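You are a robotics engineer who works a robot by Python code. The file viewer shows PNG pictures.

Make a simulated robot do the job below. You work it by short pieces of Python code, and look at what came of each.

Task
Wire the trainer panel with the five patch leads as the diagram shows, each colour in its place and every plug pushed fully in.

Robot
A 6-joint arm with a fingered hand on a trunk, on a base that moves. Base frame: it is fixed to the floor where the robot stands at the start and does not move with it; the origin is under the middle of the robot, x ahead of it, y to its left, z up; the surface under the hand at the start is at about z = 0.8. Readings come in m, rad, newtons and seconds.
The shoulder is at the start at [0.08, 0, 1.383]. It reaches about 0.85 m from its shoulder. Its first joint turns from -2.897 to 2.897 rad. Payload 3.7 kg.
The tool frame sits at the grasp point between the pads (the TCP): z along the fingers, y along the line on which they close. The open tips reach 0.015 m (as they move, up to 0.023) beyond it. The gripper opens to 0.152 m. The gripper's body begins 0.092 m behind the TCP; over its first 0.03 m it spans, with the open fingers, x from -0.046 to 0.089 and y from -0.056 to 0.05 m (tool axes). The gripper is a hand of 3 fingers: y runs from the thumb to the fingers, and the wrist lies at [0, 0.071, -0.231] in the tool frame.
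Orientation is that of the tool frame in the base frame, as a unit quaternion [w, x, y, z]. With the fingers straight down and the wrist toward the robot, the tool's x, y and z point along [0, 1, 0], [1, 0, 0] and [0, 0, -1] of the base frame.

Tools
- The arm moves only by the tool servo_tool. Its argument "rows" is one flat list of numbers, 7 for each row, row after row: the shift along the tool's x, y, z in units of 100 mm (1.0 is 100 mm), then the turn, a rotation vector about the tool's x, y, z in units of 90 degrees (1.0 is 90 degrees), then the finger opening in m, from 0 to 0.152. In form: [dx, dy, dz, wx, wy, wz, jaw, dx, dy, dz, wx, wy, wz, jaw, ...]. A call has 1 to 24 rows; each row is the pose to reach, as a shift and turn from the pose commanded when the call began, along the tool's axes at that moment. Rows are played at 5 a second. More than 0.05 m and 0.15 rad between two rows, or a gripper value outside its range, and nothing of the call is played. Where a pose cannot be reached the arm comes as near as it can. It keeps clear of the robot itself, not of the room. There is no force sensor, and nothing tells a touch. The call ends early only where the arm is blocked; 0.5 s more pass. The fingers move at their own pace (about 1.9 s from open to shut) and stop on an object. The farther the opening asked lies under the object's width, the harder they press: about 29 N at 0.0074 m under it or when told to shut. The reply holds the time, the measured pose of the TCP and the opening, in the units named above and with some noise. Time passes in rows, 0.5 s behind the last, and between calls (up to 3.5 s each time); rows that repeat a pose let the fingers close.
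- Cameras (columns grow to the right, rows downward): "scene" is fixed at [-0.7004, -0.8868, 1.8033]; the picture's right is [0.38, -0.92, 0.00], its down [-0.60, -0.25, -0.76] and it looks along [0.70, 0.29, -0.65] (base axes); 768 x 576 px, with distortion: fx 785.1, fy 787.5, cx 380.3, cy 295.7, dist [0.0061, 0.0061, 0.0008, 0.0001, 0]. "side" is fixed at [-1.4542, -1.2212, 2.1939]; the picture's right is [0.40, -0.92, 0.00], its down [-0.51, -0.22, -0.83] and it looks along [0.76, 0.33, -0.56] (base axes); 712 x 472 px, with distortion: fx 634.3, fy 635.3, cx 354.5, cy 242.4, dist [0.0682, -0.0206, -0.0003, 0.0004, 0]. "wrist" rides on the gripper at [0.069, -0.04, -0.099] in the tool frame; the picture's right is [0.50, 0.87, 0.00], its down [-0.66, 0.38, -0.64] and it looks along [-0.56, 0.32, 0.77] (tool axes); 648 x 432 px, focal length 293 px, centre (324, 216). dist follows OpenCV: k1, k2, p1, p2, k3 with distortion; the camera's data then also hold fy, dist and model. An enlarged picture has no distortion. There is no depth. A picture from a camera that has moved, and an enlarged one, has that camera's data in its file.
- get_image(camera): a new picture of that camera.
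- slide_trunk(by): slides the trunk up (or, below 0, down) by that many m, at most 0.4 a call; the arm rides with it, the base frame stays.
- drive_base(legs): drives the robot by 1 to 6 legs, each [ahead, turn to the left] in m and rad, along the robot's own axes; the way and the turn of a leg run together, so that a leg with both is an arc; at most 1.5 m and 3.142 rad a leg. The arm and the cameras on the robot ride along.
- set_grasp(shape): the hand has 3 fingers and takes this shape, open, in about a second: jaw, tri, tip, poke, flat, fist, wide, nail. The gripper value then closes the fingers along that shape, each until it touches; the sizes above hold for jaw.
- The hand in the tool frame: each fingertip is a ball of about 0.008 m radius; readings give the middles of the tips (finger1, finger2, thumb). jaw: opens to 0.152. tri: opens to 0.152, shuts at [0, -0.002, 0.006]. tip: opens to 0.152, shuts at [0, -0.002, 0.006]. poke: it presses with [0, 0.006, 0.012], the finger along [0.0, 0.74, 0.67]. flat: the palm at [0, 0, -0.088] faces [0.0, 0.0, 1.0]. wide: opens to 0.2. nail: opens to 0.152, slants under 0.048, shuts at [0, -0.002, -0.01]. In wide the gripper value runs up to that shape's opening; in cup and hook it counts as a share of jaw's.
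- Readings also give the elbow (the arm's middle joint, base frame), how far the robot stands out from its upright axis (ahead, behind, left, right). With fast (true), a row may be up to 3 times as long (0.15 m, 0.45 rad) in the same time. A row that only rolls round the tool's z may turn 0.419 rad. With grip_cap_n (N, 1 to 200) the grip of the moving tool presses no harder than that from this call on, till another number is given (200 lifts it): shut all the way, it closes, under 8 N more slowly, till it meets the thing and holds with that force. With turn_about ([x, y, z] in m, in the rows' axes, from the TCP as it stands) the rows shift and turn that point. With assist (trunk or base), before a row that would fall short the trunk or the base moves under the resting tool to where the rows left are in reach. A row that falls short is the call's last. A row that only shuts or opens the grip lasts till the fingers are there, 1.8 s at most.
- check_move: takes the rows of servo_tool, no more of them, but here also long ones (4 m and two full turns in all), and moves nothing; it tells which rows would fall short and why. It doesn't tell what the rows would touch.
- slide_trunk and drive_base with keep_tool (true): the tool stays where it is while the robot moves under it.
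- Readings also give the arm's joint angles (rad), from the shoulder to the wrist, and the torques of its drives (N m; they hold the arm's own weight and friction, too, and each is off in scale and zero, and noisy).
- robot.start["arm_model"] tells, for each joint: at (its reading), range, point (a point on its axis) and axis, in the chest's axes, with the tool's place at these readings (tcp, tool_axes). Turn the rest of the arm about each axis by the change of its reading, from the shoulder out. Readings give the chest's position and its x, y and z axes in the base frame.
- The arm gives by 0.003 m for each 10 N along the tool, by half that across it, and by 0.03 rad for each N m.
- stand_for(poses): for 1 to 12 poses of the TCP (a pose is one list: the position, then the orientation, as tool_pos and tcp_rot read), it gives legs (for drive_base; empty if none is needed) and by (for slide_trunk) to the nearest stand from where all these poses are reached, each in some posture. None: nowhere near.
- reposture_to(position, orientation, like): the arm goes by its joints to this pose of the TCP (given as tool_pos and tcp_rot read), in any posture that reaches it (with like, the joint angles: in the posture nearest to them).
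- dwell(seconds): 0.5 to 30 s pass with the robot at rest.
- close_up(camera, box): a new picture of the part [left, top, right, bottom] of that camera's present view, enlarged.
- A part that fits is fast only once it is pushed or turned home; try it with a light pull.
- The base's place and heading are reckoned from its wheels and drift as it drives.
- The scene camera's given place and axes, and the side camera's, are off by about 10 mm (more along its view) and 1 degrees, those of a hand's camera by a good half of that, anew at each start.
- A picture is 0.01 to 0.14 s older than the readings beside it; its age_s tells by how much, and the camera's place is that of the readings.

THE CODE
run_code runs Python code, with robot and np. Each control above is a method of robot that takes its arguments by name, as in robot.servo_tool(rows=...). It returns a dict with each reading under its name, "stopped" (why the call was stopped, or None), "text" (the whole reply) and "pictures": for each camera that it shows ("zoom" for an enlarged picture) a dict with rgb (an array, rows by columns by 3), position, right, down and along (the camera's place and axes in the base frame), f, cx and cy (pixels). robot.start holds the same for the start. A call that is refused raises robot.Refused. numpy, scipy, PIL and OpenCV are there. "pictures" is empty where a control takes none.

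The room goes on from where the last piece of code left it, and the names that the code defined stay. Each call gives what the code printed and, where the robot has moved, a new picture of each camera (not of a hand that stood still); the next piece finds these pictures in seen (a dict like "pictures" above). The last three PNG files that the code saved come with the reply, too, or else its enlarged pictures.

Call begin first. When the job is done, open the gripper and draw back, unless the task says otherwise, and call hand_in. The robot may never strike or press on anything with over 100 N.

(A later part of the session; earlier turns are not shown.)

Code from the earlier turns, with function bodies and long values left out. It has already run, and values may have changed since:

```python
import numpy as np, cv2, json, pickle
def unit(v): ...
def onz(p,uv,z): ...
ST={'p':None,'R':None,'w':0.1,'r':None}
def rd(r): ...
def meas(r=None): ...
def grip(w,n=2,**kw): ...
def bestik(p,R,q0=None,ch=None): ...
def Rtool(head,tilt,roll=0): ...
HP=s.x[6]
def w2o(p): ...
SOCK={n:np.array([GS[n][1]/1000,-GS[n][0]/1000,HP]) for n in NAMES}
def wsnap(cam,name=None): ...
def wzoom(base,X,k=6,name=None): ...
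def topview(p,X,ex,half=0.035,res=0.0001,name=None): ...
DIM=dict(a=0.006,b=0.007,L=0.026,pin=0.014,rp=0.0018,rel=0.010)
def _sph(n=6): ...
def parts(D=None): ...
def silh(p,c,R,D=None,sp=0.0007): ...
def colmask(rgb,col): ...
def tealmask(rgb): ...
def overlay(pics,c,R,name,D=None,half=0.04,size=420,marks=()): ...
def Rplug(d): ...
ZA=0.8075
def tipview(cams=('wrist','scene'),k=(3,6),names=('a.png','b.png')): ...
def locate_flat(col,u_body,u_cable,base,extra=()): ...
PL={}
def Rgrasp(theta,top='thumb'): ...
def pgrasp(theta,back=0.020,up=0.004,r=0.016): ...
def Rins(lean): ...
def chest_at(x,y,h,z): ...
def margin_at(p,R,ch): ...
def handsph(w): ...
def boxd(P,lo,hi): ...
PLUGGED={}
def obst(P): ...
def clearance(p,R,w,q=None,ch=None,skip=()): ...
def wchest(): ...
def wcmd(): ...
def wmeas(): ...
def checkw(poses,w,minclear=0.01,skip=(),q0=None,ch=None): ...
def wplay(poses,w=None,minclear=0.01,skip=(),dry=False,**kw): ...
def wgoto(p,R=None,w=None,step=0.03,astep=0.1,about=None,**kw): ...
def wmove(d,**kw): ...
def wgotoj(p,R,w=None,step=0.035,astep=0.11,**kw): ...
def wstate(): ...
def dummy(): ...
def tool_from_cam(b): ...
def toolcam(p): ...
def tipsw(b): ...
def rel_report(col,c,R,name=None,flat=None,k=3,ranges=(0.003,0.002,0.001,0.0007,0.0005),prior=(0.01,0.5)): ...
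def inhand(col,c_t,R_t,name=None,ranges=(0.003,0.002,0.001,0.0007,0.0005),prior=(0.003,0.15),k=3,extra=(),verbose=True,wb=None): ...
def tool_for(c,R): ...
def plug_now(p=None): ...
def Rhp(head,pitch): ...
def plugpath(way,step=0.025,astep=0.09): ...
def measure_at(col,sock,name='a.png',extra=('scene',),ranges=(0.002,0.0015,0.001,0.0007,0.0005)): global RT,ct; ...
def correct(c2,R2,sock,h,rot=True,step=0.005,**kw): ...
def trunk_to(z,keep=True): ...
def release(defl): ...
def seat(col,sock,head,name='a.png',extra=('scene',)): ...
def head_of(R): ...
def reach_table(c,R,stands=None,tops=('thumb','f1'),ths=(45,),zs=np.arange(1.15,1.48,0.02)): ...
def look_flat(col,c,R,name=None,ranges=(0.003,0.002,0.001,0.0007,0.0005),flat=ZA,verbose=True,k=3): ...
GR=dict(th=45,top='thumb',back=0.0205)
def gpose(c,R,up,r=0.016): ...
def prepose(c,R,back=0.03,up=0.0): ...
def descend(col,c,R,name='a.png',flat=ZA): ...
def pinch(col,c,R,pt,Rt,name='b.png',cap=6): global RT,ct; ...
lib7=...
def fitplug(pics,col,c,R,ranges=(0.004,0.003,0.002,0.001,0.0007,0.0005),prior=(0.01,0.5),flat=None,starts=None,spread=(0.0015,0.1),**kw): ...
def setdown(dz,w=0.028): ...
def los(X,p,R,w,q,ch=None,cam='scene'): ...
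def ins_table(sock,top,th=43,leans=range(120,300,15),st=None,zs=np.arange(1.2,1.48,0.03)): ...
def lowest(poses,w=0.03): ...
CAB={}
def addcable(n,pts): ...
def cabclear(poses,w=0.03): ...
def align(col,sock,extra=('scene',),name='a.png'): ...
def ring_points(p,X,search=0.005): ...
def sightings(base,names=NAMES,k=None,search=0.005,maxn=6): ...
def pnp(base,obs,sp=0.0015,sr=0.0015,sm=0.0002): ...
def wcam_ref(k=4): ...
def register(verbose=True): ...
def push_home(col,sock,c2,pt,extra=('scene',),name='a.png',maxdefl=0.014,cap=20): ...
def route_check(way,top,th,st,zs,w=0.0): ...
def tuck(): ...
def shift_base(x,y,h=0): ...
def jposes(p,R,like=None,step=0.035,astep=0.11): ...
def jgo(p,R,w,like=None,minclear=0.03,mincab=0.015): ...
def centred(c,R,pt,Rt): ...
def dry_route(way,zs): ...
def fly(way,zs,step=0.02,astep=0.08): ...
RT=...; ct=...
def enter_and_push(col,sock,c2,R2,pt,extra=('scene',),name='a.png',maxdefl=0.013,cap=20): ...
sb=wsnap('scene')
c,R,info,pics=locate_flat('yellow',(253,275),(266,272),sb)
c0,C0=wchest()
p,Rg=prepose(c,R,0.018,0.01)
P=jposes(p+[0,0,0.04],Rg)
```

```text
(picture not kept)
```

```python
wplay(P,0.03,minclear=0.02,grip_cap_n=5)
pc=ST['p'].copy(); z0=ST['r']['chest position'][2]; rd(robot.slide_trunk(by=-0.04)); ST['p']=pc+[0,0,-0.04]; print(meas()[0]-ST['p'],ST['r']['chest position'])
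trunk_to(1.42)
c,R,pt,Rt=descend('yellow',c,R); wstate()
```

```text
[ 0.001   0.0025 -0.0036] [-0.0768, -0.151, 1.4305]
plug [-0.1974  0.039   0.8076] head 152.2 up [-0.001 -0.     1.   ] {'n': [104], 'med': 0.21, 'in': 84} tips [[-4.9, -2.6, 43.7], [-30.9, -23.9, 22.3], [-34.1, 15.3, 22.8]]
plug [-0.1986  0.0377  0.8077] head 152.8 up [-0.001 -0.001  1.   ] {'n': [102], 'med': 0.23, 'in': 85} tips [[3.3, 2.2, 31.9], [-19.3, -18.4, 13.3], [-22.8, 18.8, 13.1]]
plug [-0.1977  0.0392  0.8079] head 152.8 up [-0.001 -0.001  1.   ] {'n': [125], 'med': 0.26, 'in': 106} tips [[1.2, 1.5, 23.2], [-21.4, -19.1, 4.5], [-24.9, 18.1, 4.4]]
t 338.3 p [-0.1825  0.0302  0.8226] w 0.0251 tips [[0.0183, 0.0107, 0.0066], [-0.0175, 0.0116, 0.0064], [0.0008, -0.021, 0.0063]] q [-0.316, 0.611, 0.0, 0.559, -0.264, -1.754, -1.51] chest z 1.421
at 338 s; pictures: scene, wrist, side, a.png
```

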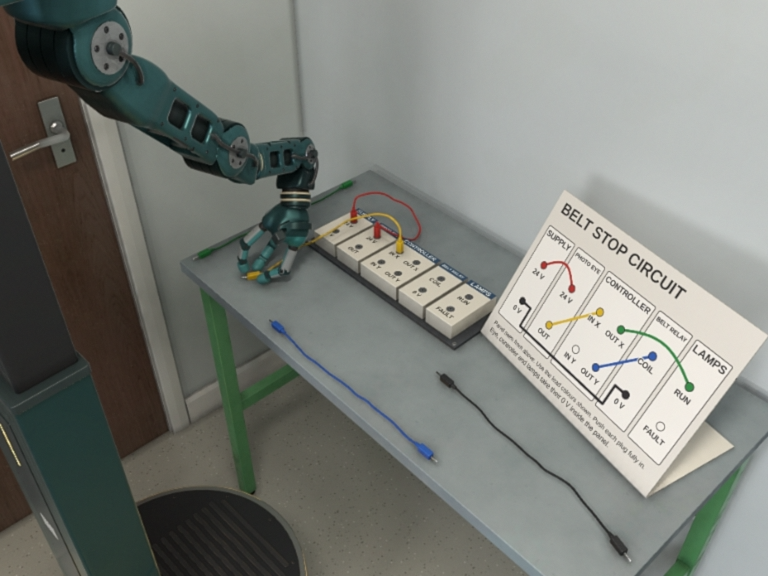

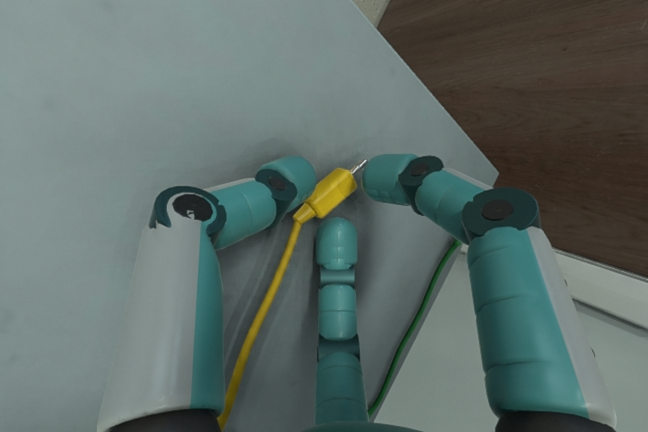

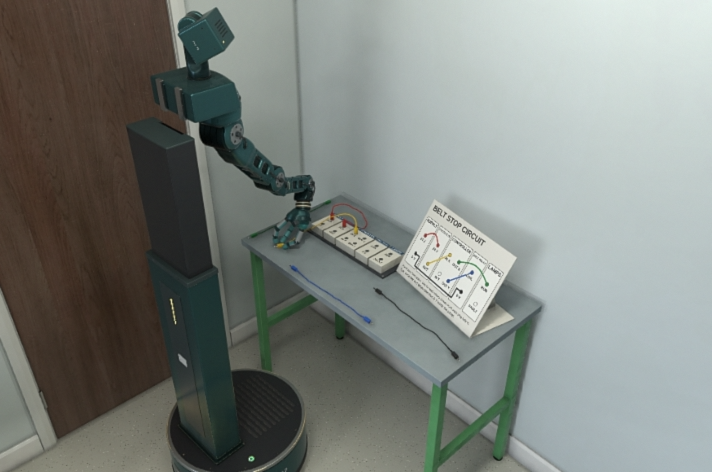

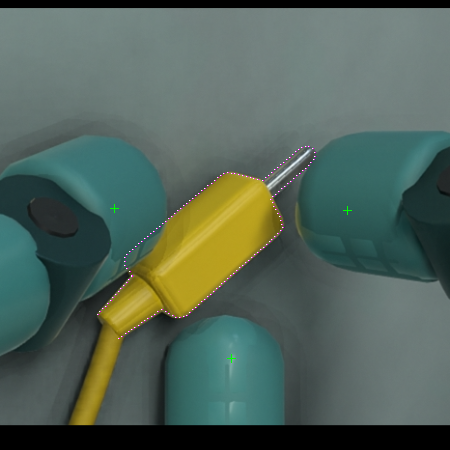

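```python
GR['back']=0.020
pinch('yellow',c,R,pt,Rt,cap=7); grip(0.0,3,grip_cap_n=11); ct,RT=inhand('yellow',ct,RT,'b.png',prior=(0.0015,0.12)); wstate()
del CAB['yel']; S=SOCK['eyeout']; LEAN=185
way=[([-0.16,0.02,0.86],Rhp(160,30)),([-0.08,-0.02,0.93],Rhp(172,65)),([0.0,-0.07,0.98],Rhp(180,85)),([0.07,-0.10,0.99],Rhp(185,90)),(S+[0,0,0.07],Rhp(LEAN,90)),(S+[0,0,0.023],Rhp(LEAN,90)),(S+[0,0,-0.01],Rhp(LEAN,90))]; zs=[1.42]*4+[1.38]*3
dry_route(way,zs)
```

```text
plug [-0.1989  0.0388  0.8077] head 154.0 up [-0.001 -0.001  1.   ] {'n': [59], 'med': 0.28, 'in': 55} tips [[-0.7, 1.4, 18.3], [-19.5, -13.1, 2.2], [-22.1, 13.5, 3.4]]
in hand c [ 4.3  3.5 20.9] ax [0.518  0.4205 0.7449] tilt from z 41.9 tip [11.7  9.5 31.5] {'n': [37], 'med': 0.33, 'in': 28} w 0.0098
  tips in plug frame mm [[-12.1, -0.4, 10.4], [-18.4, -13.2, 1.7], [-19.9, 9.8, 0.1]]
in hand c [ 3.3  3.  21.6] ax [0.4715 0.3921 0.7899] tilt from z 37.8 tip [10.   8.6 32.9] {'n': [36], 'med': 0.31, 'in': 30} w 0.0098
  tips in plug frame mm [[-13.5, -0.1, 11.3], [-17.4, -12.5, 1.9], [-20.9, 10.0, 0.8]]
t 343.7 p [-0.1846  0.0299  0.8319] w 0.0098 tips [[0.0043, 0.0027, 0.004], [-0.011, 0.0071, 0.006], [-0.0002, -0.013, 0.0051]] q [-0.321, 0.564, 0.0, 0.695, -0.272, -1.84, -1.538] chest z 1.4198
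[-0.16  0.02  0.86] 1.42 m 0.03 sl 0.018 j 0.16 (0.0316, 'thmid', 'table') [-0.4  0.4  0.   1.2 -0.5 -2.  -1.7] (0.123, 'neck', 'red')
[-0.08 -0.02  0.93] 1.42 m 0.03 sl 0.068 j 0.09 (0.0814, 'f2pip', 'panel') [-0.5  0.2  0.   1.7 -0.9 -1.8 -1.7] (0.126, 'f2tip', 'red')
[ 0.   -0.07  0.98] 1.42 m 0.25 sl 0.163 j 0.08 (0.1293, 'f2mid', 'panel') [-0.3  0.1  0.   1.9 -0.9 -1.3 -1.8] (0.107, 'f2tip', 'red')
[ 0.07 -0.1   0.99] 1.42 m 0.68 sl 0.16 j 0.07 (0.1207, 'f1mid', 'plug_eye24') [-0.2  0.2  0.   1.7 -0.8 -1.1 -1.8] (0.109, 'f2tip', 'red')
[ 0.   -0.07  0.91] 1.38 m 0.7 sl 0.182 j 0.05 (0.0809, 'f1mid', 'panel') [-0.3  0.   0.   1.9 -1.  -1.1 -1.6] (0.065, 'thtip', 'red')
[ 0.   -0.07  0.87] 1.38 m 0.71 sl 0.15 j 0.06 (0.0367, 'f1mid', 'panel') [-0.3  0.   0.   1.7 -1.  -1.  -1.5] (0.041, 'thtip', 'red')
[ 0.   -0.07  0.83] 1.38 m 0.88 sl 0.125 j 0.07 (0.0132, 'f1mid', 'panel') [-0.3  0.   0.   1.6 -1.1 -0.9 -1.3] (0.04, 'thtip', 'red')
at 344 s; pictures: scene, wrist, side, b.png
```

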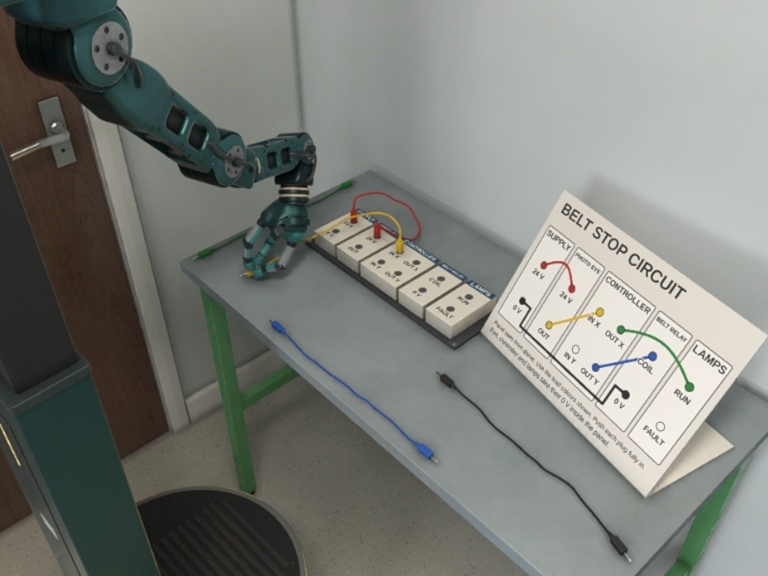

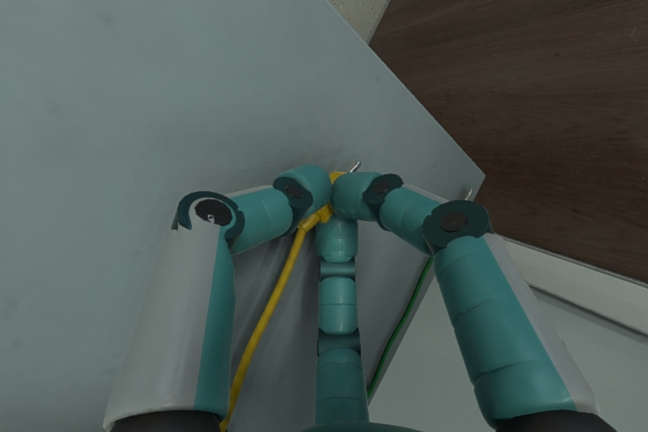

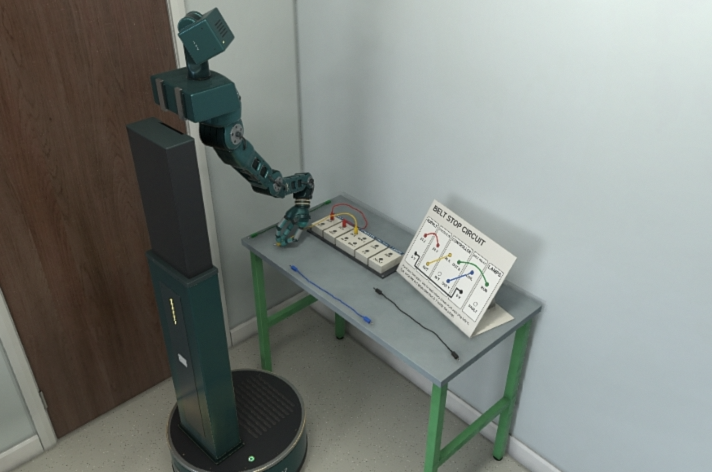

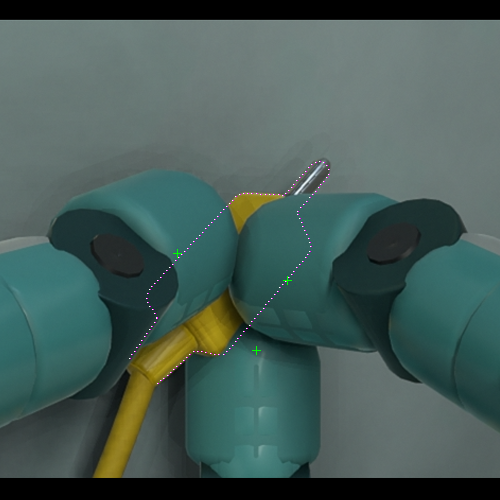

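```python
zs=[1.44]*4+[1.38]*3
if dry_route(way[:4],zs[:4]):
    fly(way[:4],zs[:4]); ct,RT=inhand('yellow',ct,RT,'a.png',prior=(0.0015,0.12))
sb=wsnap('scene'); z=wzoom(sb,[0.05,-0.08,0.9],3,'b.png')
```

```text
[-0.16  0.02  0.86] 1.44 m 0.1 sl 0.004 j 0.25 (0.0316, 'thmid', 'table') [-0.4  0.4  0.   1.1 -0.5 -1.9 -1.6] (0.123, 'neck', 'red')
[-0.08 -0.02  0.93] 1.44 m 0.1 sl 0.056 j 0.1 (0.0814, 'f2pip', 'panel') [-0.5  0.2  0.   1.7 -0.9 -1.7 -1.7] (0.126, 'f2tip', 'red')
[ 0.   -0.07  0.98] 1.44 m 0.3 sl 0.151 j 0.08 (0.1293, 'f2mid', 'panel') [-0.3  0.1  0.   1.8 -0.9 -1.3 -1.7] (0.107, 'f2tip', 'red')
[ 0.07 -0.1   0.99] 1.44 m 0.72 sl 0.149 j 0.07 (0.1207, 'f1mid', 'plug_eye24') [-0.2  0.2  0.   1.7 -0.9 -1.  -1.7] (0.109, 'f2tip', 'red')
in hand c [ 2.3  1.9 21. ] ax [0.4117 0.3852 0.8259] tilt from z 34.3 tip [ 8.2  7.4 32.9] {'n': [36], 'med': 0.19, 'in': 26} w 0.0092
  tips in plug frame mm [[-17.1, -1.8, 9.8], [-16.6, -14.4, 0.1], [-19.0, 9.9, 0.2]]
at 351 s; pictures: scene, wrist, side, a.png, b.png
```

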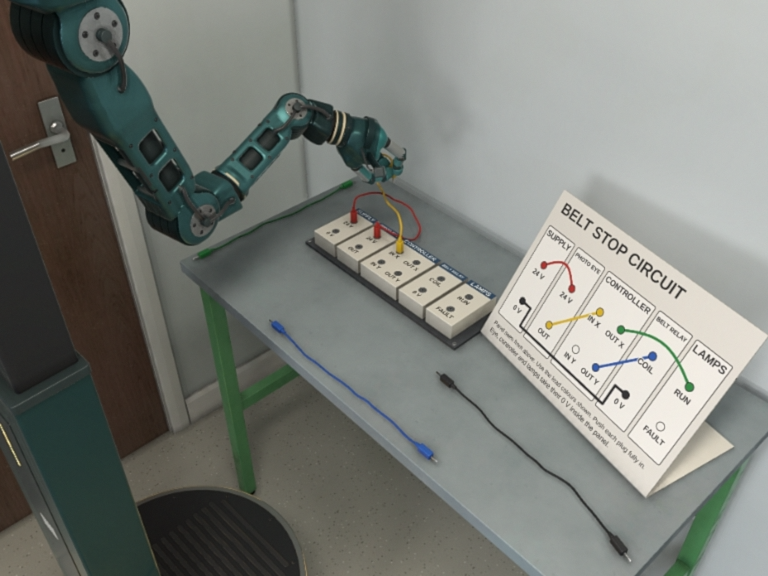

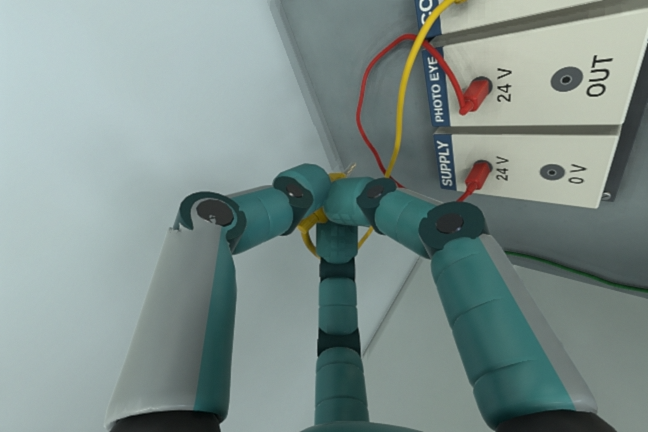

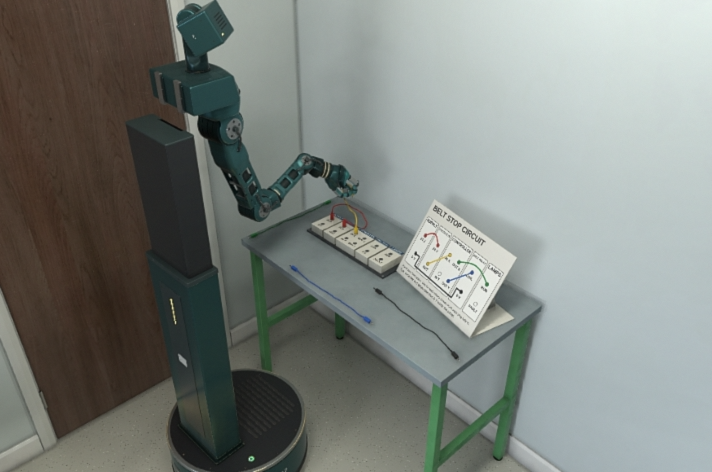

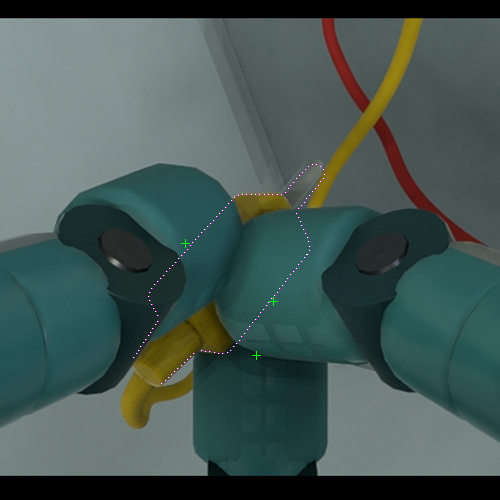

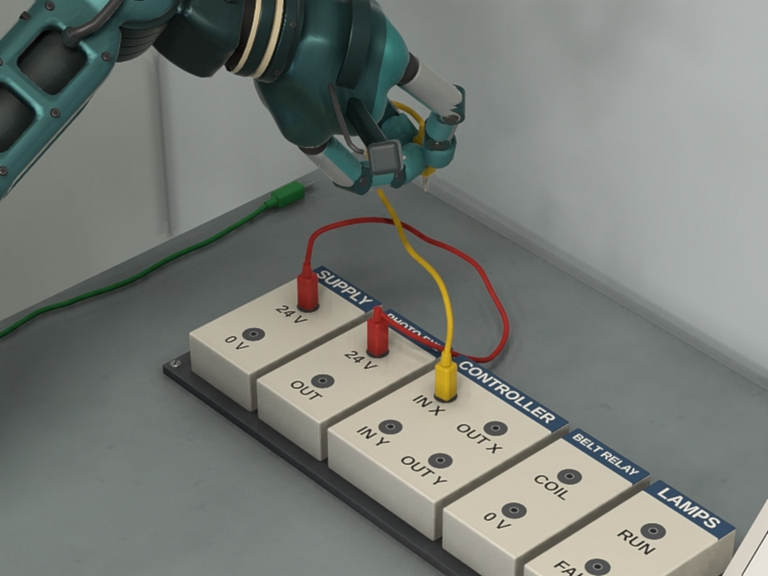

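```python
LEAN=168
way=[([0.04,-0.09,0.94],Rhp(175,90)),(S+[0,0,0.06],Rhp(LEAN,90)),(S+[0,0,0.025],Rhp(LEAN,90)),(S+[0,0,-0.01],Rhp(LEAN,90))]; zs=[1.44,1.40,1.40,1.40]
dry_route(way,zs); fly(way[:3],zs[:3])
c2,R2,pt,Rt=align('yellow','eyeout')
```

```text
[ 0.04 -0.09  0.94] 1.44 m 0.81 sl 0.118 j 0.07 (0.0869, 'f1mid', 'plug_eye24') [-0.3  0.2  0.   1.5 -1.1 -1.2 -1.5] (0.066, 'f1tip', 'red')
[ 0.   -0.07  0.9 ] 1.4 m 0.59 sl 0.13 j 0.07 (0.0732, 'f1mid', 'panel') [-0.4  0.2  0.   1.6 -1.1 -1.4 -1.4] (0.055, 'f2tip', 'red')
[ 0.   -0.07  0.87] 1.4 m 0.59 sl 0.106 j 0.07 (0.0401, 'f1mid', 'panel') [-0.4  0.2  0.   1.4 -1.2 -1.4 -1.3] (0.04, 'f2tip', 'red')
[ 0.   -0.07  0.83] 1.4 m 0.64 sl 0.081 j 0.08 (0.0131, 'f1mid', 'panel') [-0.4  0.2  0.   1.3 -1.2 -1.3 -1.1] (0.04, 'f2tip', 'red')
pnp 3 tip-sock [1.87 3.82 5.69] face-sock [ 2.55  4.7  19.95] ax [-0.0476 -0.0616 -0.997 ] {'n': [44, 37], 'med': 0.16, 'in': 70} ct [ 0.3  2.4 24.8] tilt 35.9 tool-cmd [-0.9  4.1 -2.6]
   tq [-0.89, 8.15, 0.4, 3.8, -0.89, 0.07, -0.01] w 0.0092
pnp 5 tip-sock [-0.04 -1.5   4.  ] face-sock [-0.36 -1.54 18.3 ] ax [ 0.0226  0.0027 -0.9997] {'n': [42, 28], 'med': 0.18, 'in': 56} ct [ 0.3  2.2 24.5] tilt 35.0 tool-cmd [-1.2  2.7 -2. ]
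   tq [0.38, 7.84, 0.18, 3.78, -1.01, 0.18, 0.1] w 0.0092
pnp 4 tip-sock [ 0.84 -0.71  3.24] face-sock [ 0.22 -0.91 17.52] ax [ 0.0438  0.014  -0.9989] {'n': [36, 24], 'med': 0.23, 'in': 55} ct [ 0.5  2.  23.9] tilt 34.1 tool-cmd [-0.3  2.6 -1.8]
   tq [-0.76, 8.03, 0.34, 3.64, -1.08, 0.16, 0.09] w 0.0092
pnp 4 tip-sock [0.79 0.46 1.06] face-sock [ 0.95  0.67 15.36] ax [-0.0113 -0.0146 -0.9998] {'n': [35, 20], 'med': 0.24, 'in': 51} ct [-0.2  2.6 25.6] tilt 36.7 tool-cmd [-0.3  3.1 -1.8]
   tq [-0.5, 7.68, 0.58, 3.63, -1.08, 0.05, 0.05] w 0.0092
pnp 5 tip-sock [-0.77 -0.54  1.41] face-sock [-0.68 -0.38 15.71] ax [-0.006  -0.0114 -0.9999] {'n': [41, 25], 'med': 0.18, 'in': 57} ct [ 0.3  2.3 24.7] tilt 36.5 tool-cmd [-0.6  2.7 -2.1]
   tq [-0.34, 7.83, 0.32, 3.79, -0.97, 0.19, 0.08] w 0.0092
at 358 s; pictures: scene, wrist, side, a.png
```

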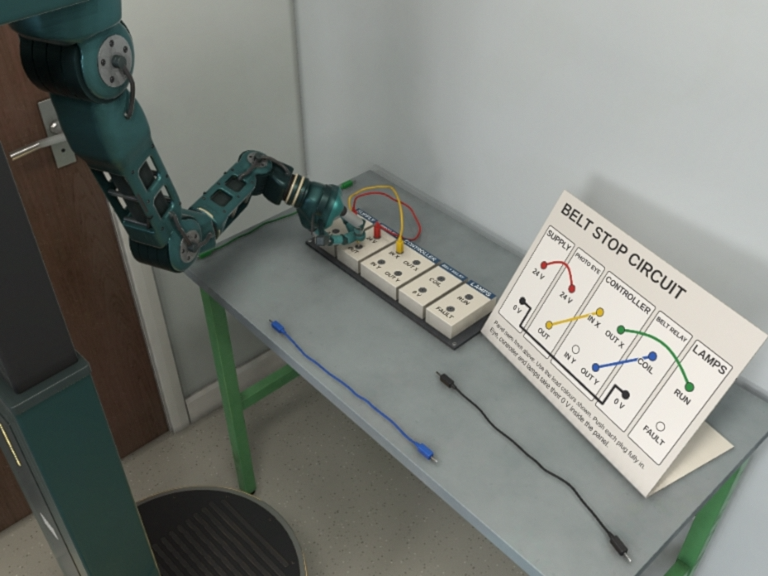

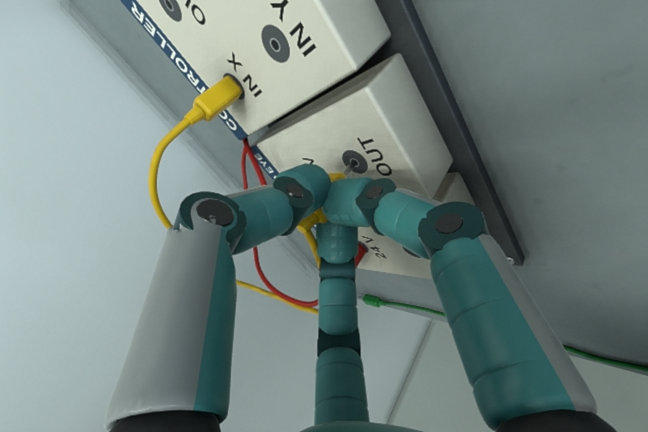

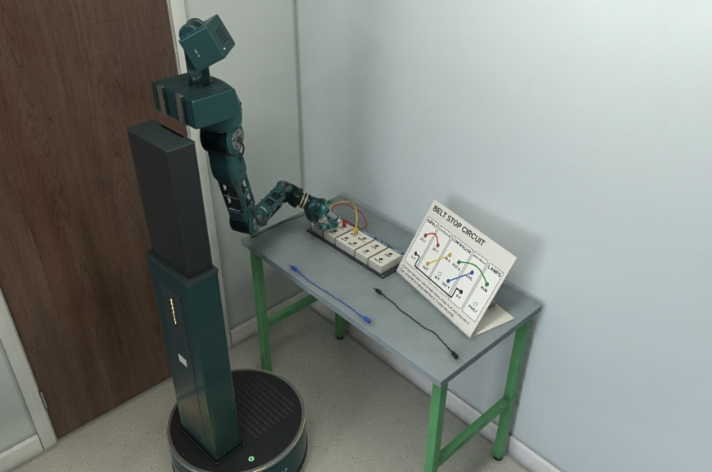

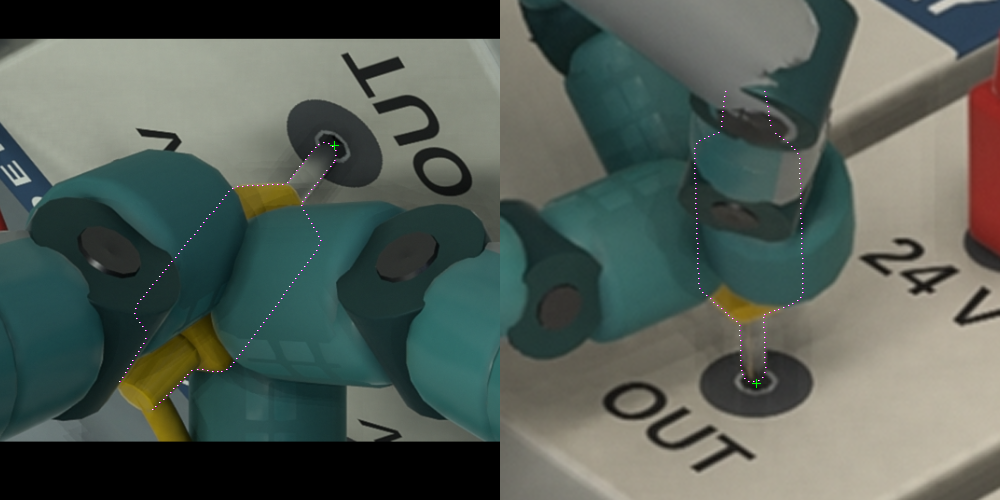

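```python
def align(col,sock,extra=('scene',),name='a.png'):
    c2,R2,pt,Rt=measure_at(col,sock,None,extra)
    correct(c2,R2,sock,0.003)
    for i in range(4):
        c2,R2,pt,Rt=measure_at(col,sock,name,extra); e=c2+R2[:,0]*DIM['pin']-SOCK[sock]
        if (np.hypot(*e[:2])<0.0008 and e[2]<0.0038) or i==3: break
        wmove([-0.6*e[0],-0.6*e[1],min(0,0.002-e[2])*0.7],step=0.005,minclear=-0.002)
    return c2,R2,pt,Rt
c2,R2,pt,Rt=measure_at('yellow','eyeout')
ok,c2,R2,pt,defl=enter_and_push('yellow','eyeout',c2,R2,pt)
if ok:
    release(defl+0.001); PLUGGED['eyeout']='yellow'; seat('yellow','eyeout',LEAN,'b.png')
```

```text
pnp 5 tip-sock [-0.82 -0.66  2.03] face-sock [-1.17 -0.71 16.33] ax [ 0.0244  0.0037 -0.9997] {'n': [38, 26], 'med': 0.2, 'in': 53} ct [ 0.5  2.  24. ] tilt 35.0 tool-cmd [-1.1  2.3 -2. ]
   tq [0.05, 8.14, 0.52, 3.54, -0.99, 0.12, 0.02] w 0.0092
pnp 4 tip-sock [ 0.18  0.05 -2.42] face-sock [ 0.09  0.07 11.88] ax [ 0.0063 -0.0017 -1.    ] {'n': [27, 18], 'med': 0.15, 'in': 41} ct [ 0.4  2.2 24.4] tilt 35.9 tool-cmd [-0.7  2.4 -1.6]
   tq [-0.21, 7.63, 0.24, 3.24, -0.81, 0.12, 0.02] w 0.0092
pnp 5 tip-sock [-3.61 -1.67 -2.25] face-sock [-2.67 -1.1  12.01] ax [-0.0656 -0.0398 -0.9971] {'n': [28, 18], 'med': 0.24, 'in': 35} ct [ 1.1  0.9 21.8] tilt 39.5 tool-cmd [-1.7  2.4  0.3]
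   tq [0.47, 7.09, 0.58, 2.31, -0.62, 0.12, 0.02] w 0.0093
stuck at the mouth
at 361 s; pictures: scene, wrist, side, a.png
```

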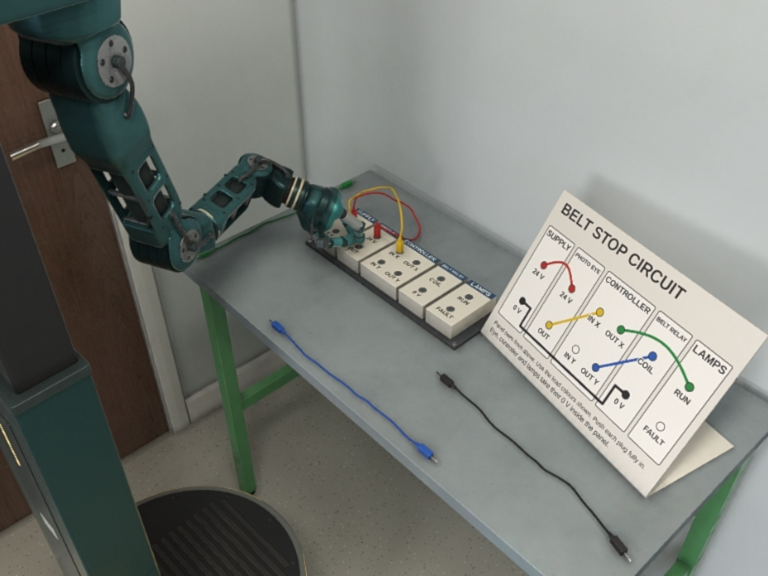

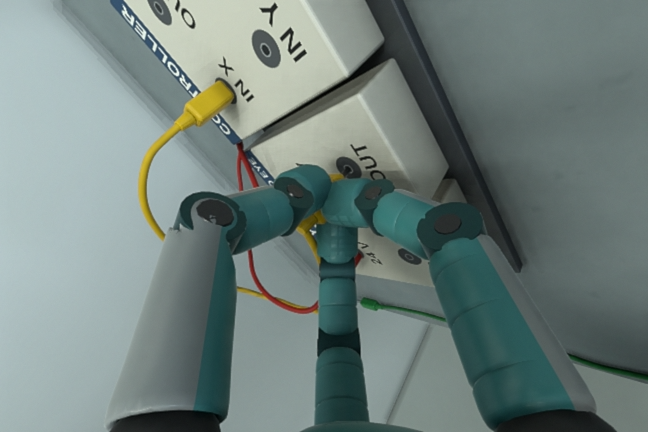

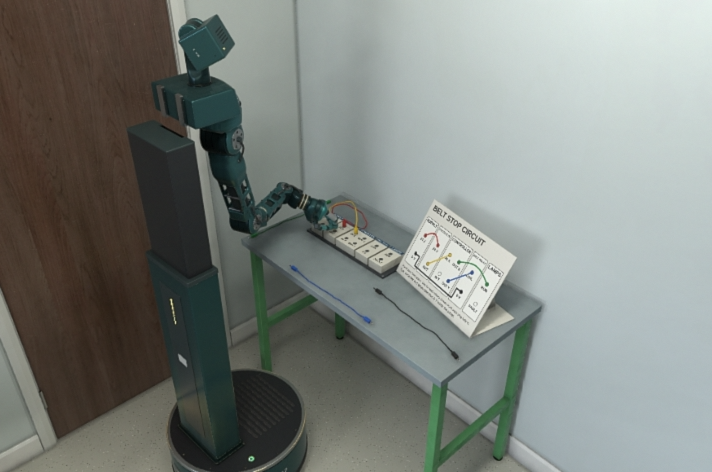

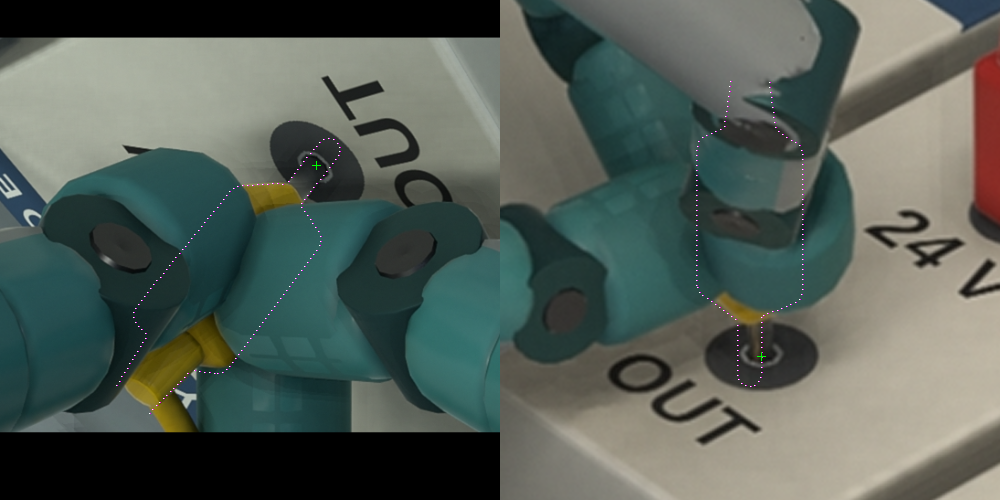

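```python
lib7=lib7.replace("            if fitdim: out.append(x[6:]/0.2)","            if fitdim: out.append(x[6:]/0.2)\n            if INSOCK[0] is not None:\n                a=cn+Rn[:,0]*((HP-0.002-cn[2])/Rn[2,0]); out.append(np.r_[(a-INSOCK[0])[:2]/0.00005,Rn[:2,0]/0.008])")
lib7="INSOCK=[None]\n"+lib7; exec(lib7); open('lib7.py','w').write(lib7)
def meas_in(col,sock,name,extra):
    INSOCK[0]=SOCK[sock]
    try: return measure_at(col,sock,name,extra)
    finally: INSOCK[0]=None
def push_in(col,sock,base,xy0,extra=('scene',),name='a.png',maxdefl=0.013,cap=20):
    S=SOCK[sock]; c2,R2,pt,Rt=meas_in(col,sock,name,extra); ct0=ct.copy(); grip(0.0,2,grip_cap_n=cap); last=c2[2]; ok=False
    for i in range(12):
        e=c2-S; defl=pt[2]-wcmd()[0][2]-base; d=np.clip(xy0-pt[:2],-0.001,0.001)*0.6
        if e[2]<0.0009 and defl>0.008 and last-c2[2]<0.0003: print('home',defl); ok=True; break
        if defl>maxdefl or (ct0-ct)@RT[:,0]>0.004: print('limit',defl); break
        last=c2[2]
        wmove([d[0],d[1],-0.003 if defl<0.007 else -0.002],step=0.001,minclear=-0.03)
        c2,R2,pt,Rt=meas_in(col,sock,name,extra)
    return ok,c2,R2,pt,defl
def enter_and_push(col,sock,c2,R2,pt,extra=('scene',),name='a.png',**kw):
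    S=SOCK[sock]; base=pt[2]-wcmd()[0][2]; e=c2+R2[:,0]*DIM['pin']-S
    assert np.hypot(*e[:2])<0.0013
    wmove([-e[0]*0.7,-e[1]*0.7,-e[2]-0.0025],step=0.001,minclear=-0.004); c2,R2,pt,Rt=measure_at(col,sock,name,extra)
    if c2[2]-HP>0.0132 or pt[2]-wcmd()[0][2]-base>0.0016: print('not entered'); return False,c2,R2,pt,0
    xy0=pt[:2].copy(); wmove([0,0,-0.003],step=0.001,minclear=-0.004)
    return push_in(col,sock,base,xy0,extra,name,**kw)
ct=np.array([0.0004,0.0022,0.0244]); RT=pt is None or (lambda Rt:Rt.T@Rhp(LEAN,90))(tool_from_cam(wcam_ref())[1])
ok,c2,R2,pt,defl=push_in('yellow','eyeout',-0.002,pt[:2]+[0.0008,0])
if ok:
    release(defl+0.001); PLUGGED['eyeout']='yellow'; seat('yellow','eyeout',LEAN,'b.png')
```

```text
pnp 5 tip-sock [ 0.01 -0.01 -4.2 ] face-sock [-0.11  0.16 10.1 ] ax [ 0.008  -0.0116 -0.9999] {'n': [23, 12], 'med': 0.17, 'in': 34} ct [-0.5  2.1 24.6] tilt 35.7 tool-cmd [-1.7  2.4  0.3]
   tq [0.47, 7.09, 0.58, 2.31, -0.62, 0.12, 0.02] w 0.0093
pnp 5 tip-sock [ 1.24  0.46 -8.9 ] face-sock [1.14 0.63 5.4 ] ax [ 0.0071 -0.0118 -0.9999] {'n': [0], 'med': 9, 'in': 0} ct [-0.5  2.1 24.6] tilt 35.7 tool-cmd [-0.9  2.9 -1.4]
   tq [-0.41, 8.55, 0.15, 3.86, -0.79, 0.3, 0.08] w 0.0
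pnp 5 tip-sock [ 1.4   0.56 -9.94] face-sock [1.22 0.72 4.36] ax [ 0.0124 -0.011  -0.9999] {'n': [0], 'med': 9, 'in': 0} ct [-0.5  2.1 24.6] tilt 35.7 tool-cmd [-0.7  3.2  0.5]
   tq [0.07, 5.87, 0.15, 2.49, -0.47, -0.13, -0.11] w 0.0
pnp 5 tip-sock [  1.22  -0.05 -12.08] face-sock [1.04 0.1  2.22] ax [ 0.0126 -0.0106 -0.9999] {'n': [0], 'med': 9, 'in': 0} ct [-0.5  2.1 24.6] tilt 35.7 tool-cmd [-0.6  2.9  1.4]
   tq [0.69, 6.58, 0.17, 1.93, -0.52, -0.02, -0.09] w 0.0
pnp 4 tip-sock [  0.86   0.1  -14.93] face-sock [ 0.69  0.25 -0.63] ax [ 0.0118 -0.0106 -0.9999] {'n': [0], 'med': 9, 'in': 0} ct [-0.5  2.1 24.6] tilt 35.7 tool-cmd [-0.8  3.   1.5]
   tq [0.04, 7.02, 0.93, 2.07, -0.66, -0.06, 0.01] w 0.0
pnp 4 tip-sock [  0.33  -0.1  -18.96] face-sock [ 0.2   0.06 -4.66] ax [ 0.0094 -0.011  -0.9999] {'n': [0], 'med': 9, 'in': 0} ct [-0.5  2.1 24.6] tilt 35.7 tool-cmd [-1.3  2.9  0.5]
   tq [-0.12, 8.05, 0.15, 2.71, -0.76, 0.16, 0.0] w 0.0
pnp 4 tip-sock [  0.31  -0.   -21.96] face-sock [ 0.16  0.15 -7.67] ax [ 0.0099 -0.0111 -0.9999] {'n': [0], 'med': 9, 'in': 0} ct [-0.5  2.1 24.6] tilt 35.7 tool-cmd [-1.6  2.9  0.5]
   tq [-0.17, 7.8, 0.0, 1.81, -0.31, 0.36, 0.04] w 0.0
pnp 4 tip-sock [  0.41   0.02 -22.48] face-sock [ 0.24  0.16 -8.19] ax [ 0.0122 -0.0098 -0.9999] {'n': [0], 'med': 9, 'in': 0} ct [-0.5  2.1 24.6] tilt 35.7 tool-cmd [-1.9  2.9  3. ]
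   tq [-0.5, 5.88, -0.05, 1.61, 0.12, 0.21, -0.03] w 0.0
pnp 4 tip-sock [  0.46   0.08 -22.67] face-sock [ 0.27  0.18 -8.37] ax [ 0.0128 -0.0072 -0.9999] {'n': [0], 'med': 9, 'in': 0} ct [-0.5  2.1 24.6] tilt 35.7 tool-cmd [-2.2  2.8  5.8]
   tq [-0.11, 4.05, 0.5, -0.62, 0.98, 0.15, -0.32] w 0.0001
pnp 4 tip-sock [  0.63   0.11 -22.73] face-sock [ 0.44  0.22 -8.43] ax [ 0.0135 -0.0075 -0.9999] {'n': [0], 'med': 9, 'in': 0} ct [-0.5  2.1 24.6] tilt 35.7 tool-cmd [-2.4  2.9  7.7]
   tq [0.22, 4.82, 0.19, -1.26, 1.16, 0.45, -0.17] w 0.0003
home 0.00971285437795377
seat eyeout [0. 0. 0.] [-0.  0. -1.] {'n': [0], 'med': 9, 'in': 0} pnp 6
at 375 s; pictures: scene, wrist, side, a.png, b.png
```

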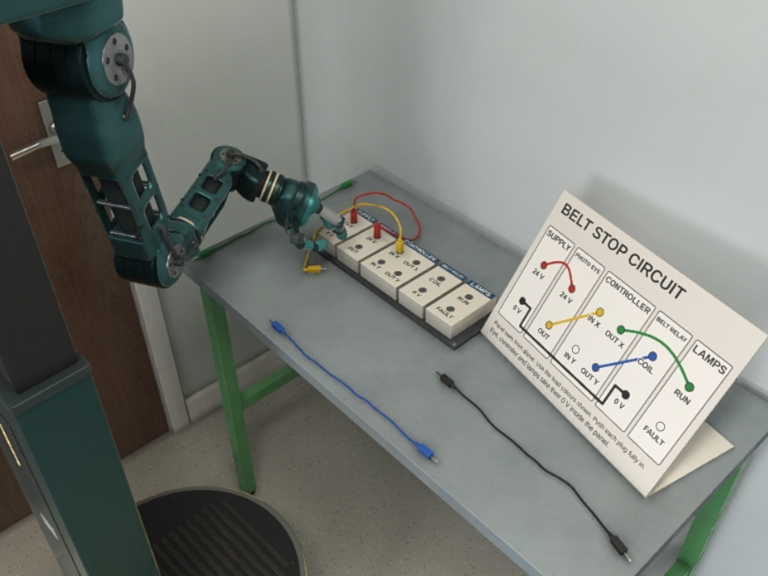

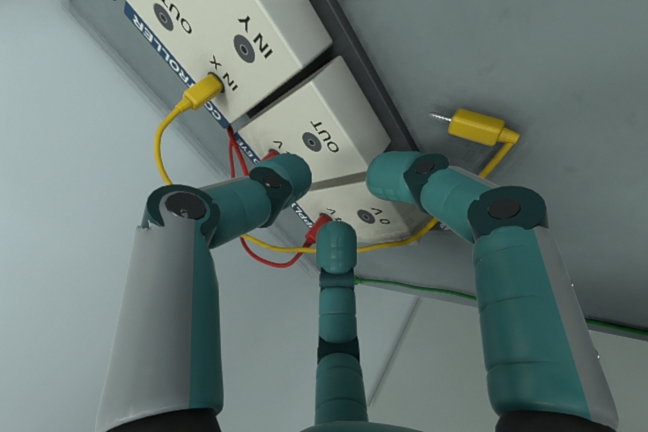

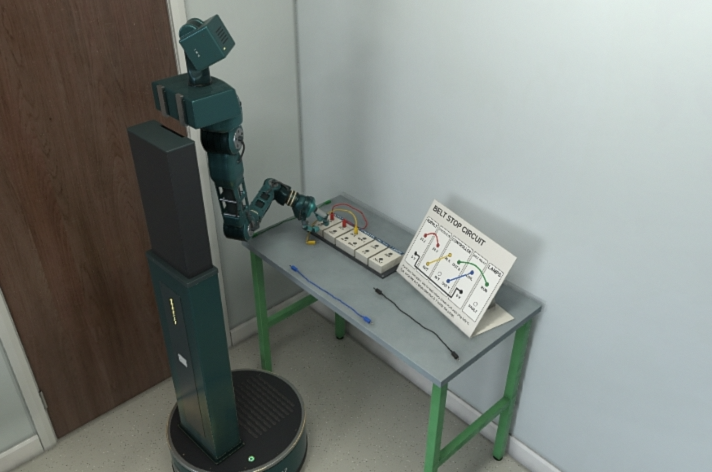

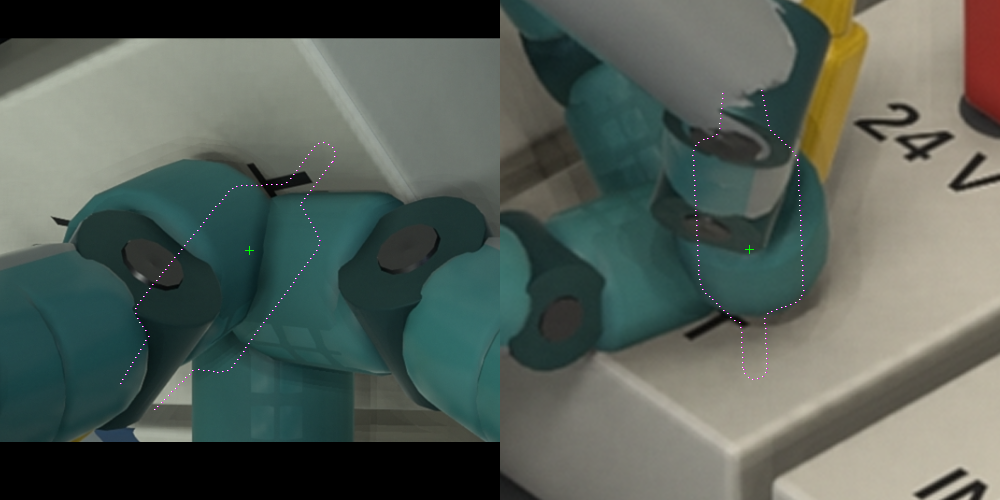

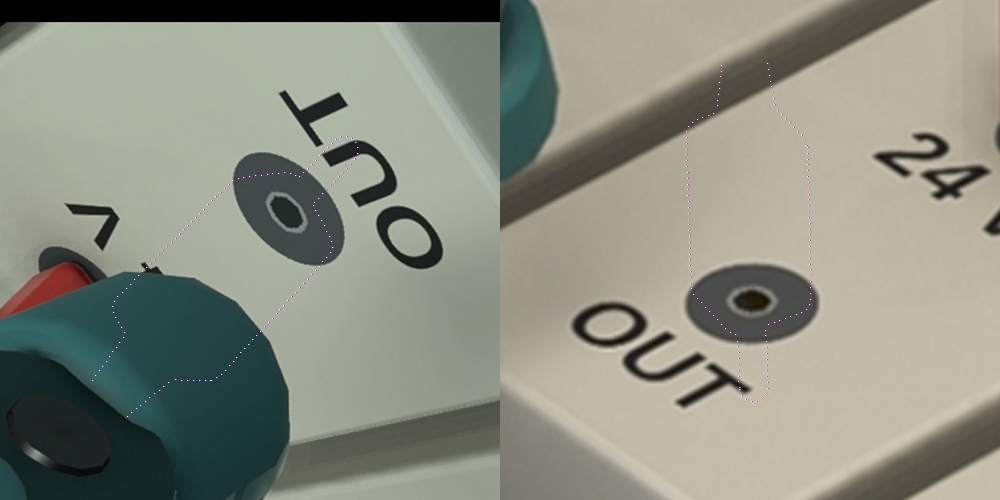

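```python
del PLUGGED['eyeout']
wb=wcam_ref(); sb=wsnap('scene')
X=onz(wb,(477,126),ZA); d=X-onz(wb,(510,135),ZA)
pics=[wzoom(wb,X,3),wzoom(sb,X)]
c,R,info=fitplug(pics,'yellow',X+unit(d)*0.013,Rplug(d),flat=ZA); print(c,head_of(R),info); overlay(pics,c,R,'a.png'); PL['yel1']=(c,R)
wmove([-0.02,-0.03,0.06],step=0.015); wgoto([-0.12,-0.28,0.97],Rhp(180,80)@Rgrasp(45,'f1'))
sb=wsnap('scene'); z=wzoom(sb,[0.0,-0.03,0.85],4,'b.png')
```

```text
[-0.0751 -0.0405  0.8075] -37.842054953520645 {'n': [170, 161], 'med': 0.24, 'in': 236}
at 379 s; pictures: scene, wrist, side, a.png, b.png
```

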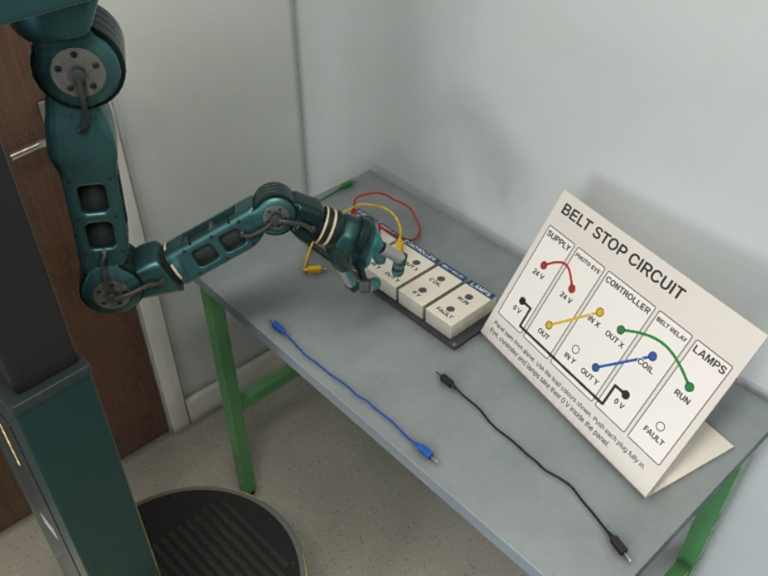

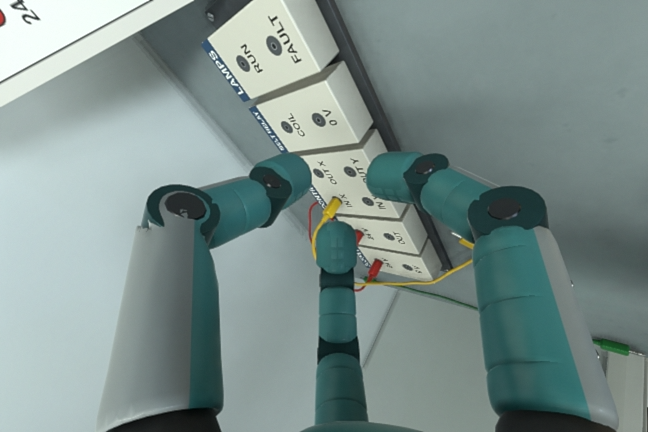

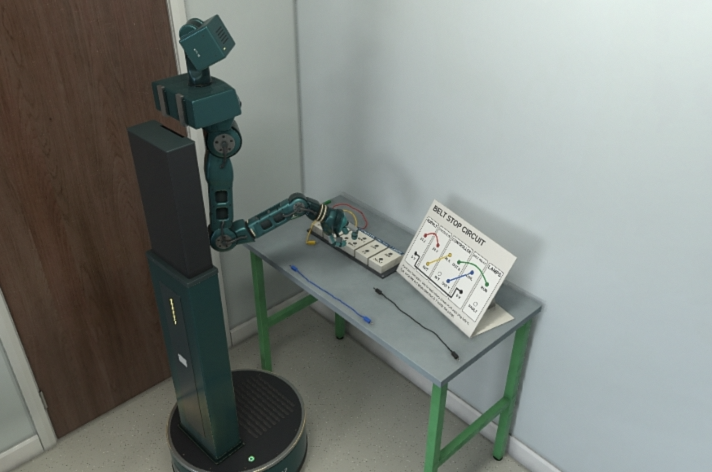

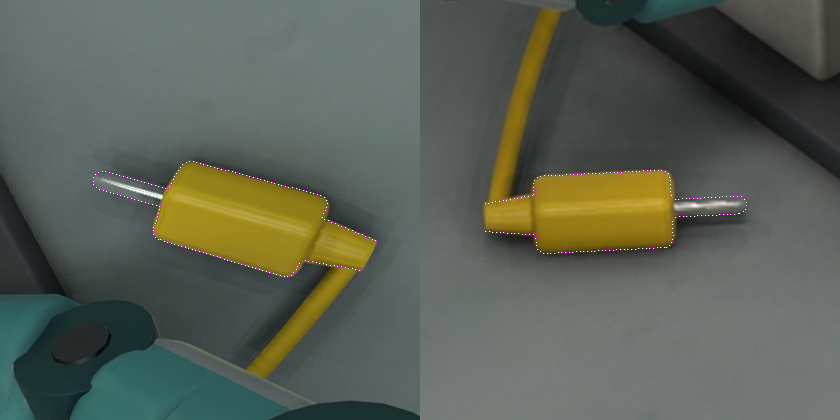

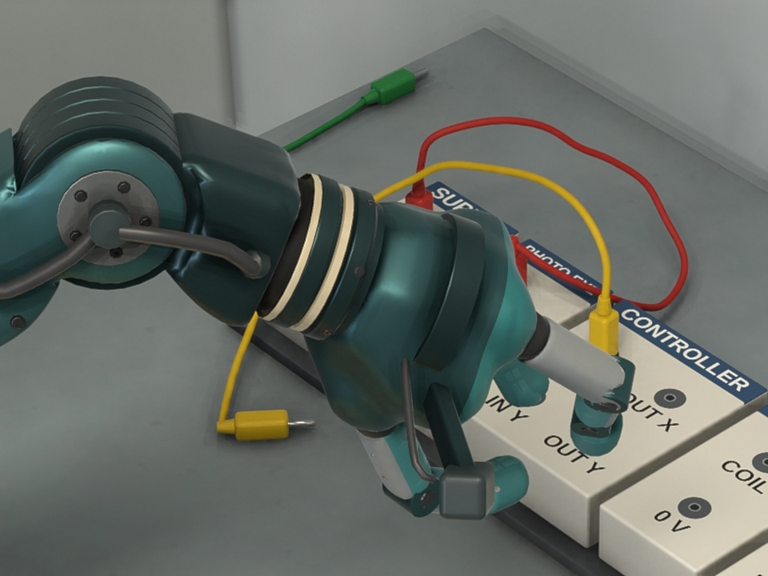

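```python
def held(info=None): return ST['r']['width']>0.0035
def push_in(col,sock,base,xy0,extra=('scene',),name='a.png',maxdefl=0.0125,cap=14):
    S=SOCK[sock]; c2,R2,pt,Rt=meas_in(col,sock,name,extra); ct0=ct.copy(); last=c2[2]; ok=False; firm=False
    for i in range(13):
        e=c2-S; defl=pt[2]-wcmd()[0][2]-base; d=np.clip(xy0-pt[:2],-0.001,0.001)*0.6
        if not held() or e[2]<-0.001: print('LOST'); break
        if e[2]<0.0009 and defl>0.0075 and last-c2[2]<0.0003: print('home',defl); ok=True; break
        if defl>maxdefl or (ct0-ct)@RT[:,0]>0.004: print('limit',defl); break
        if not firm and e[2]<0.0072:
            grip(0.0,2,grip_cap_n=cap); firm=True
            if not held(): print('LOST at squeeze'); break
        last=c2[2]
        wmove([d[0],d[1],-0.003 if defl<0.006 else -0.002],step=0.001,minclear=-0.03)
        c2,R2,pt,Rt=meas_in(col,sock,name,extra)
    return ok,c2,R2,pt,defl
addcable('yel',[(0.05,-0.141,0.88),(0.05,-0.135,0.91),(0.04,-0.07,0.92),(0.01,-0.0,0.89),(-0.04,0.02,0.85),(-0.1,-0.015,0.81)])
GR.update(top='thumb',th=45,dyaw=0,back=0.0195); p,Rg=prepose(c,R,0.028,0.006)
reach_table(c,R,tops=('thumb',))
trunk_to(1.44)
P=jposes(p+[-0.02,0,0.08],Rg,like=[-0.8,0,0,1.4,-1.3,-1.3,-1.6]); print(cabclear(P),lowest(P),checkw(P,0.03))
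if cabclear(P)[0]>0.015 and lowest(P)>0.86:
    wplay(P,0.03,minclear=0.02,grip_cap_n=5); trunk_to(1.40); print(wgoto(p,Rg,step=0.015,minclear=0.004))
    c,R,pt,Rt=look_flat('yellow',c,R,'a.png',ranges=(0.005,0.004,0.003,0.002,0.001,0.0007,0.0005))
else: dummy()
```

```text
[-0.56 -0.12  2.9 ] thumb45 0.49@1.41 (0.0115, 'f1mid', 'table')
(0.074, 'f2tip', 'yel') 0.8645310716131602 {'ok': True, 'margin': 0.45, 'slack': 0.112, 'jump': 0.16, 'clear': (0.0627, 'f1tip', 'table'), 'q': array([-0.853 ,  0.0054,  0.    ,  1.4848, -1.4845, -1.5572, -1.4912])}
{'ok': True, 'margin': 0.45, 'slack': 0.069, 'jump': 0.08, 'clear': (0.022, 'f1tip', 'table'), 'q': array([-0.7996,  0.0885,  0.    ,  1.2047, -1.5031, -1.4894, -1.2986])}
plug [-0.0752 -0.0409  0.8074] head -38.0 up [-0.001 -0.001  1.   ] {'n': [115], 'med': 0.17, 'in': 100} tips [[-45.2, -17.3, 24.9], [-44.3, 22.1, 25.9], [-20.7, 2.9, 50.6]]
at 385 s; pictures: scene, wrist, side, a.png
```

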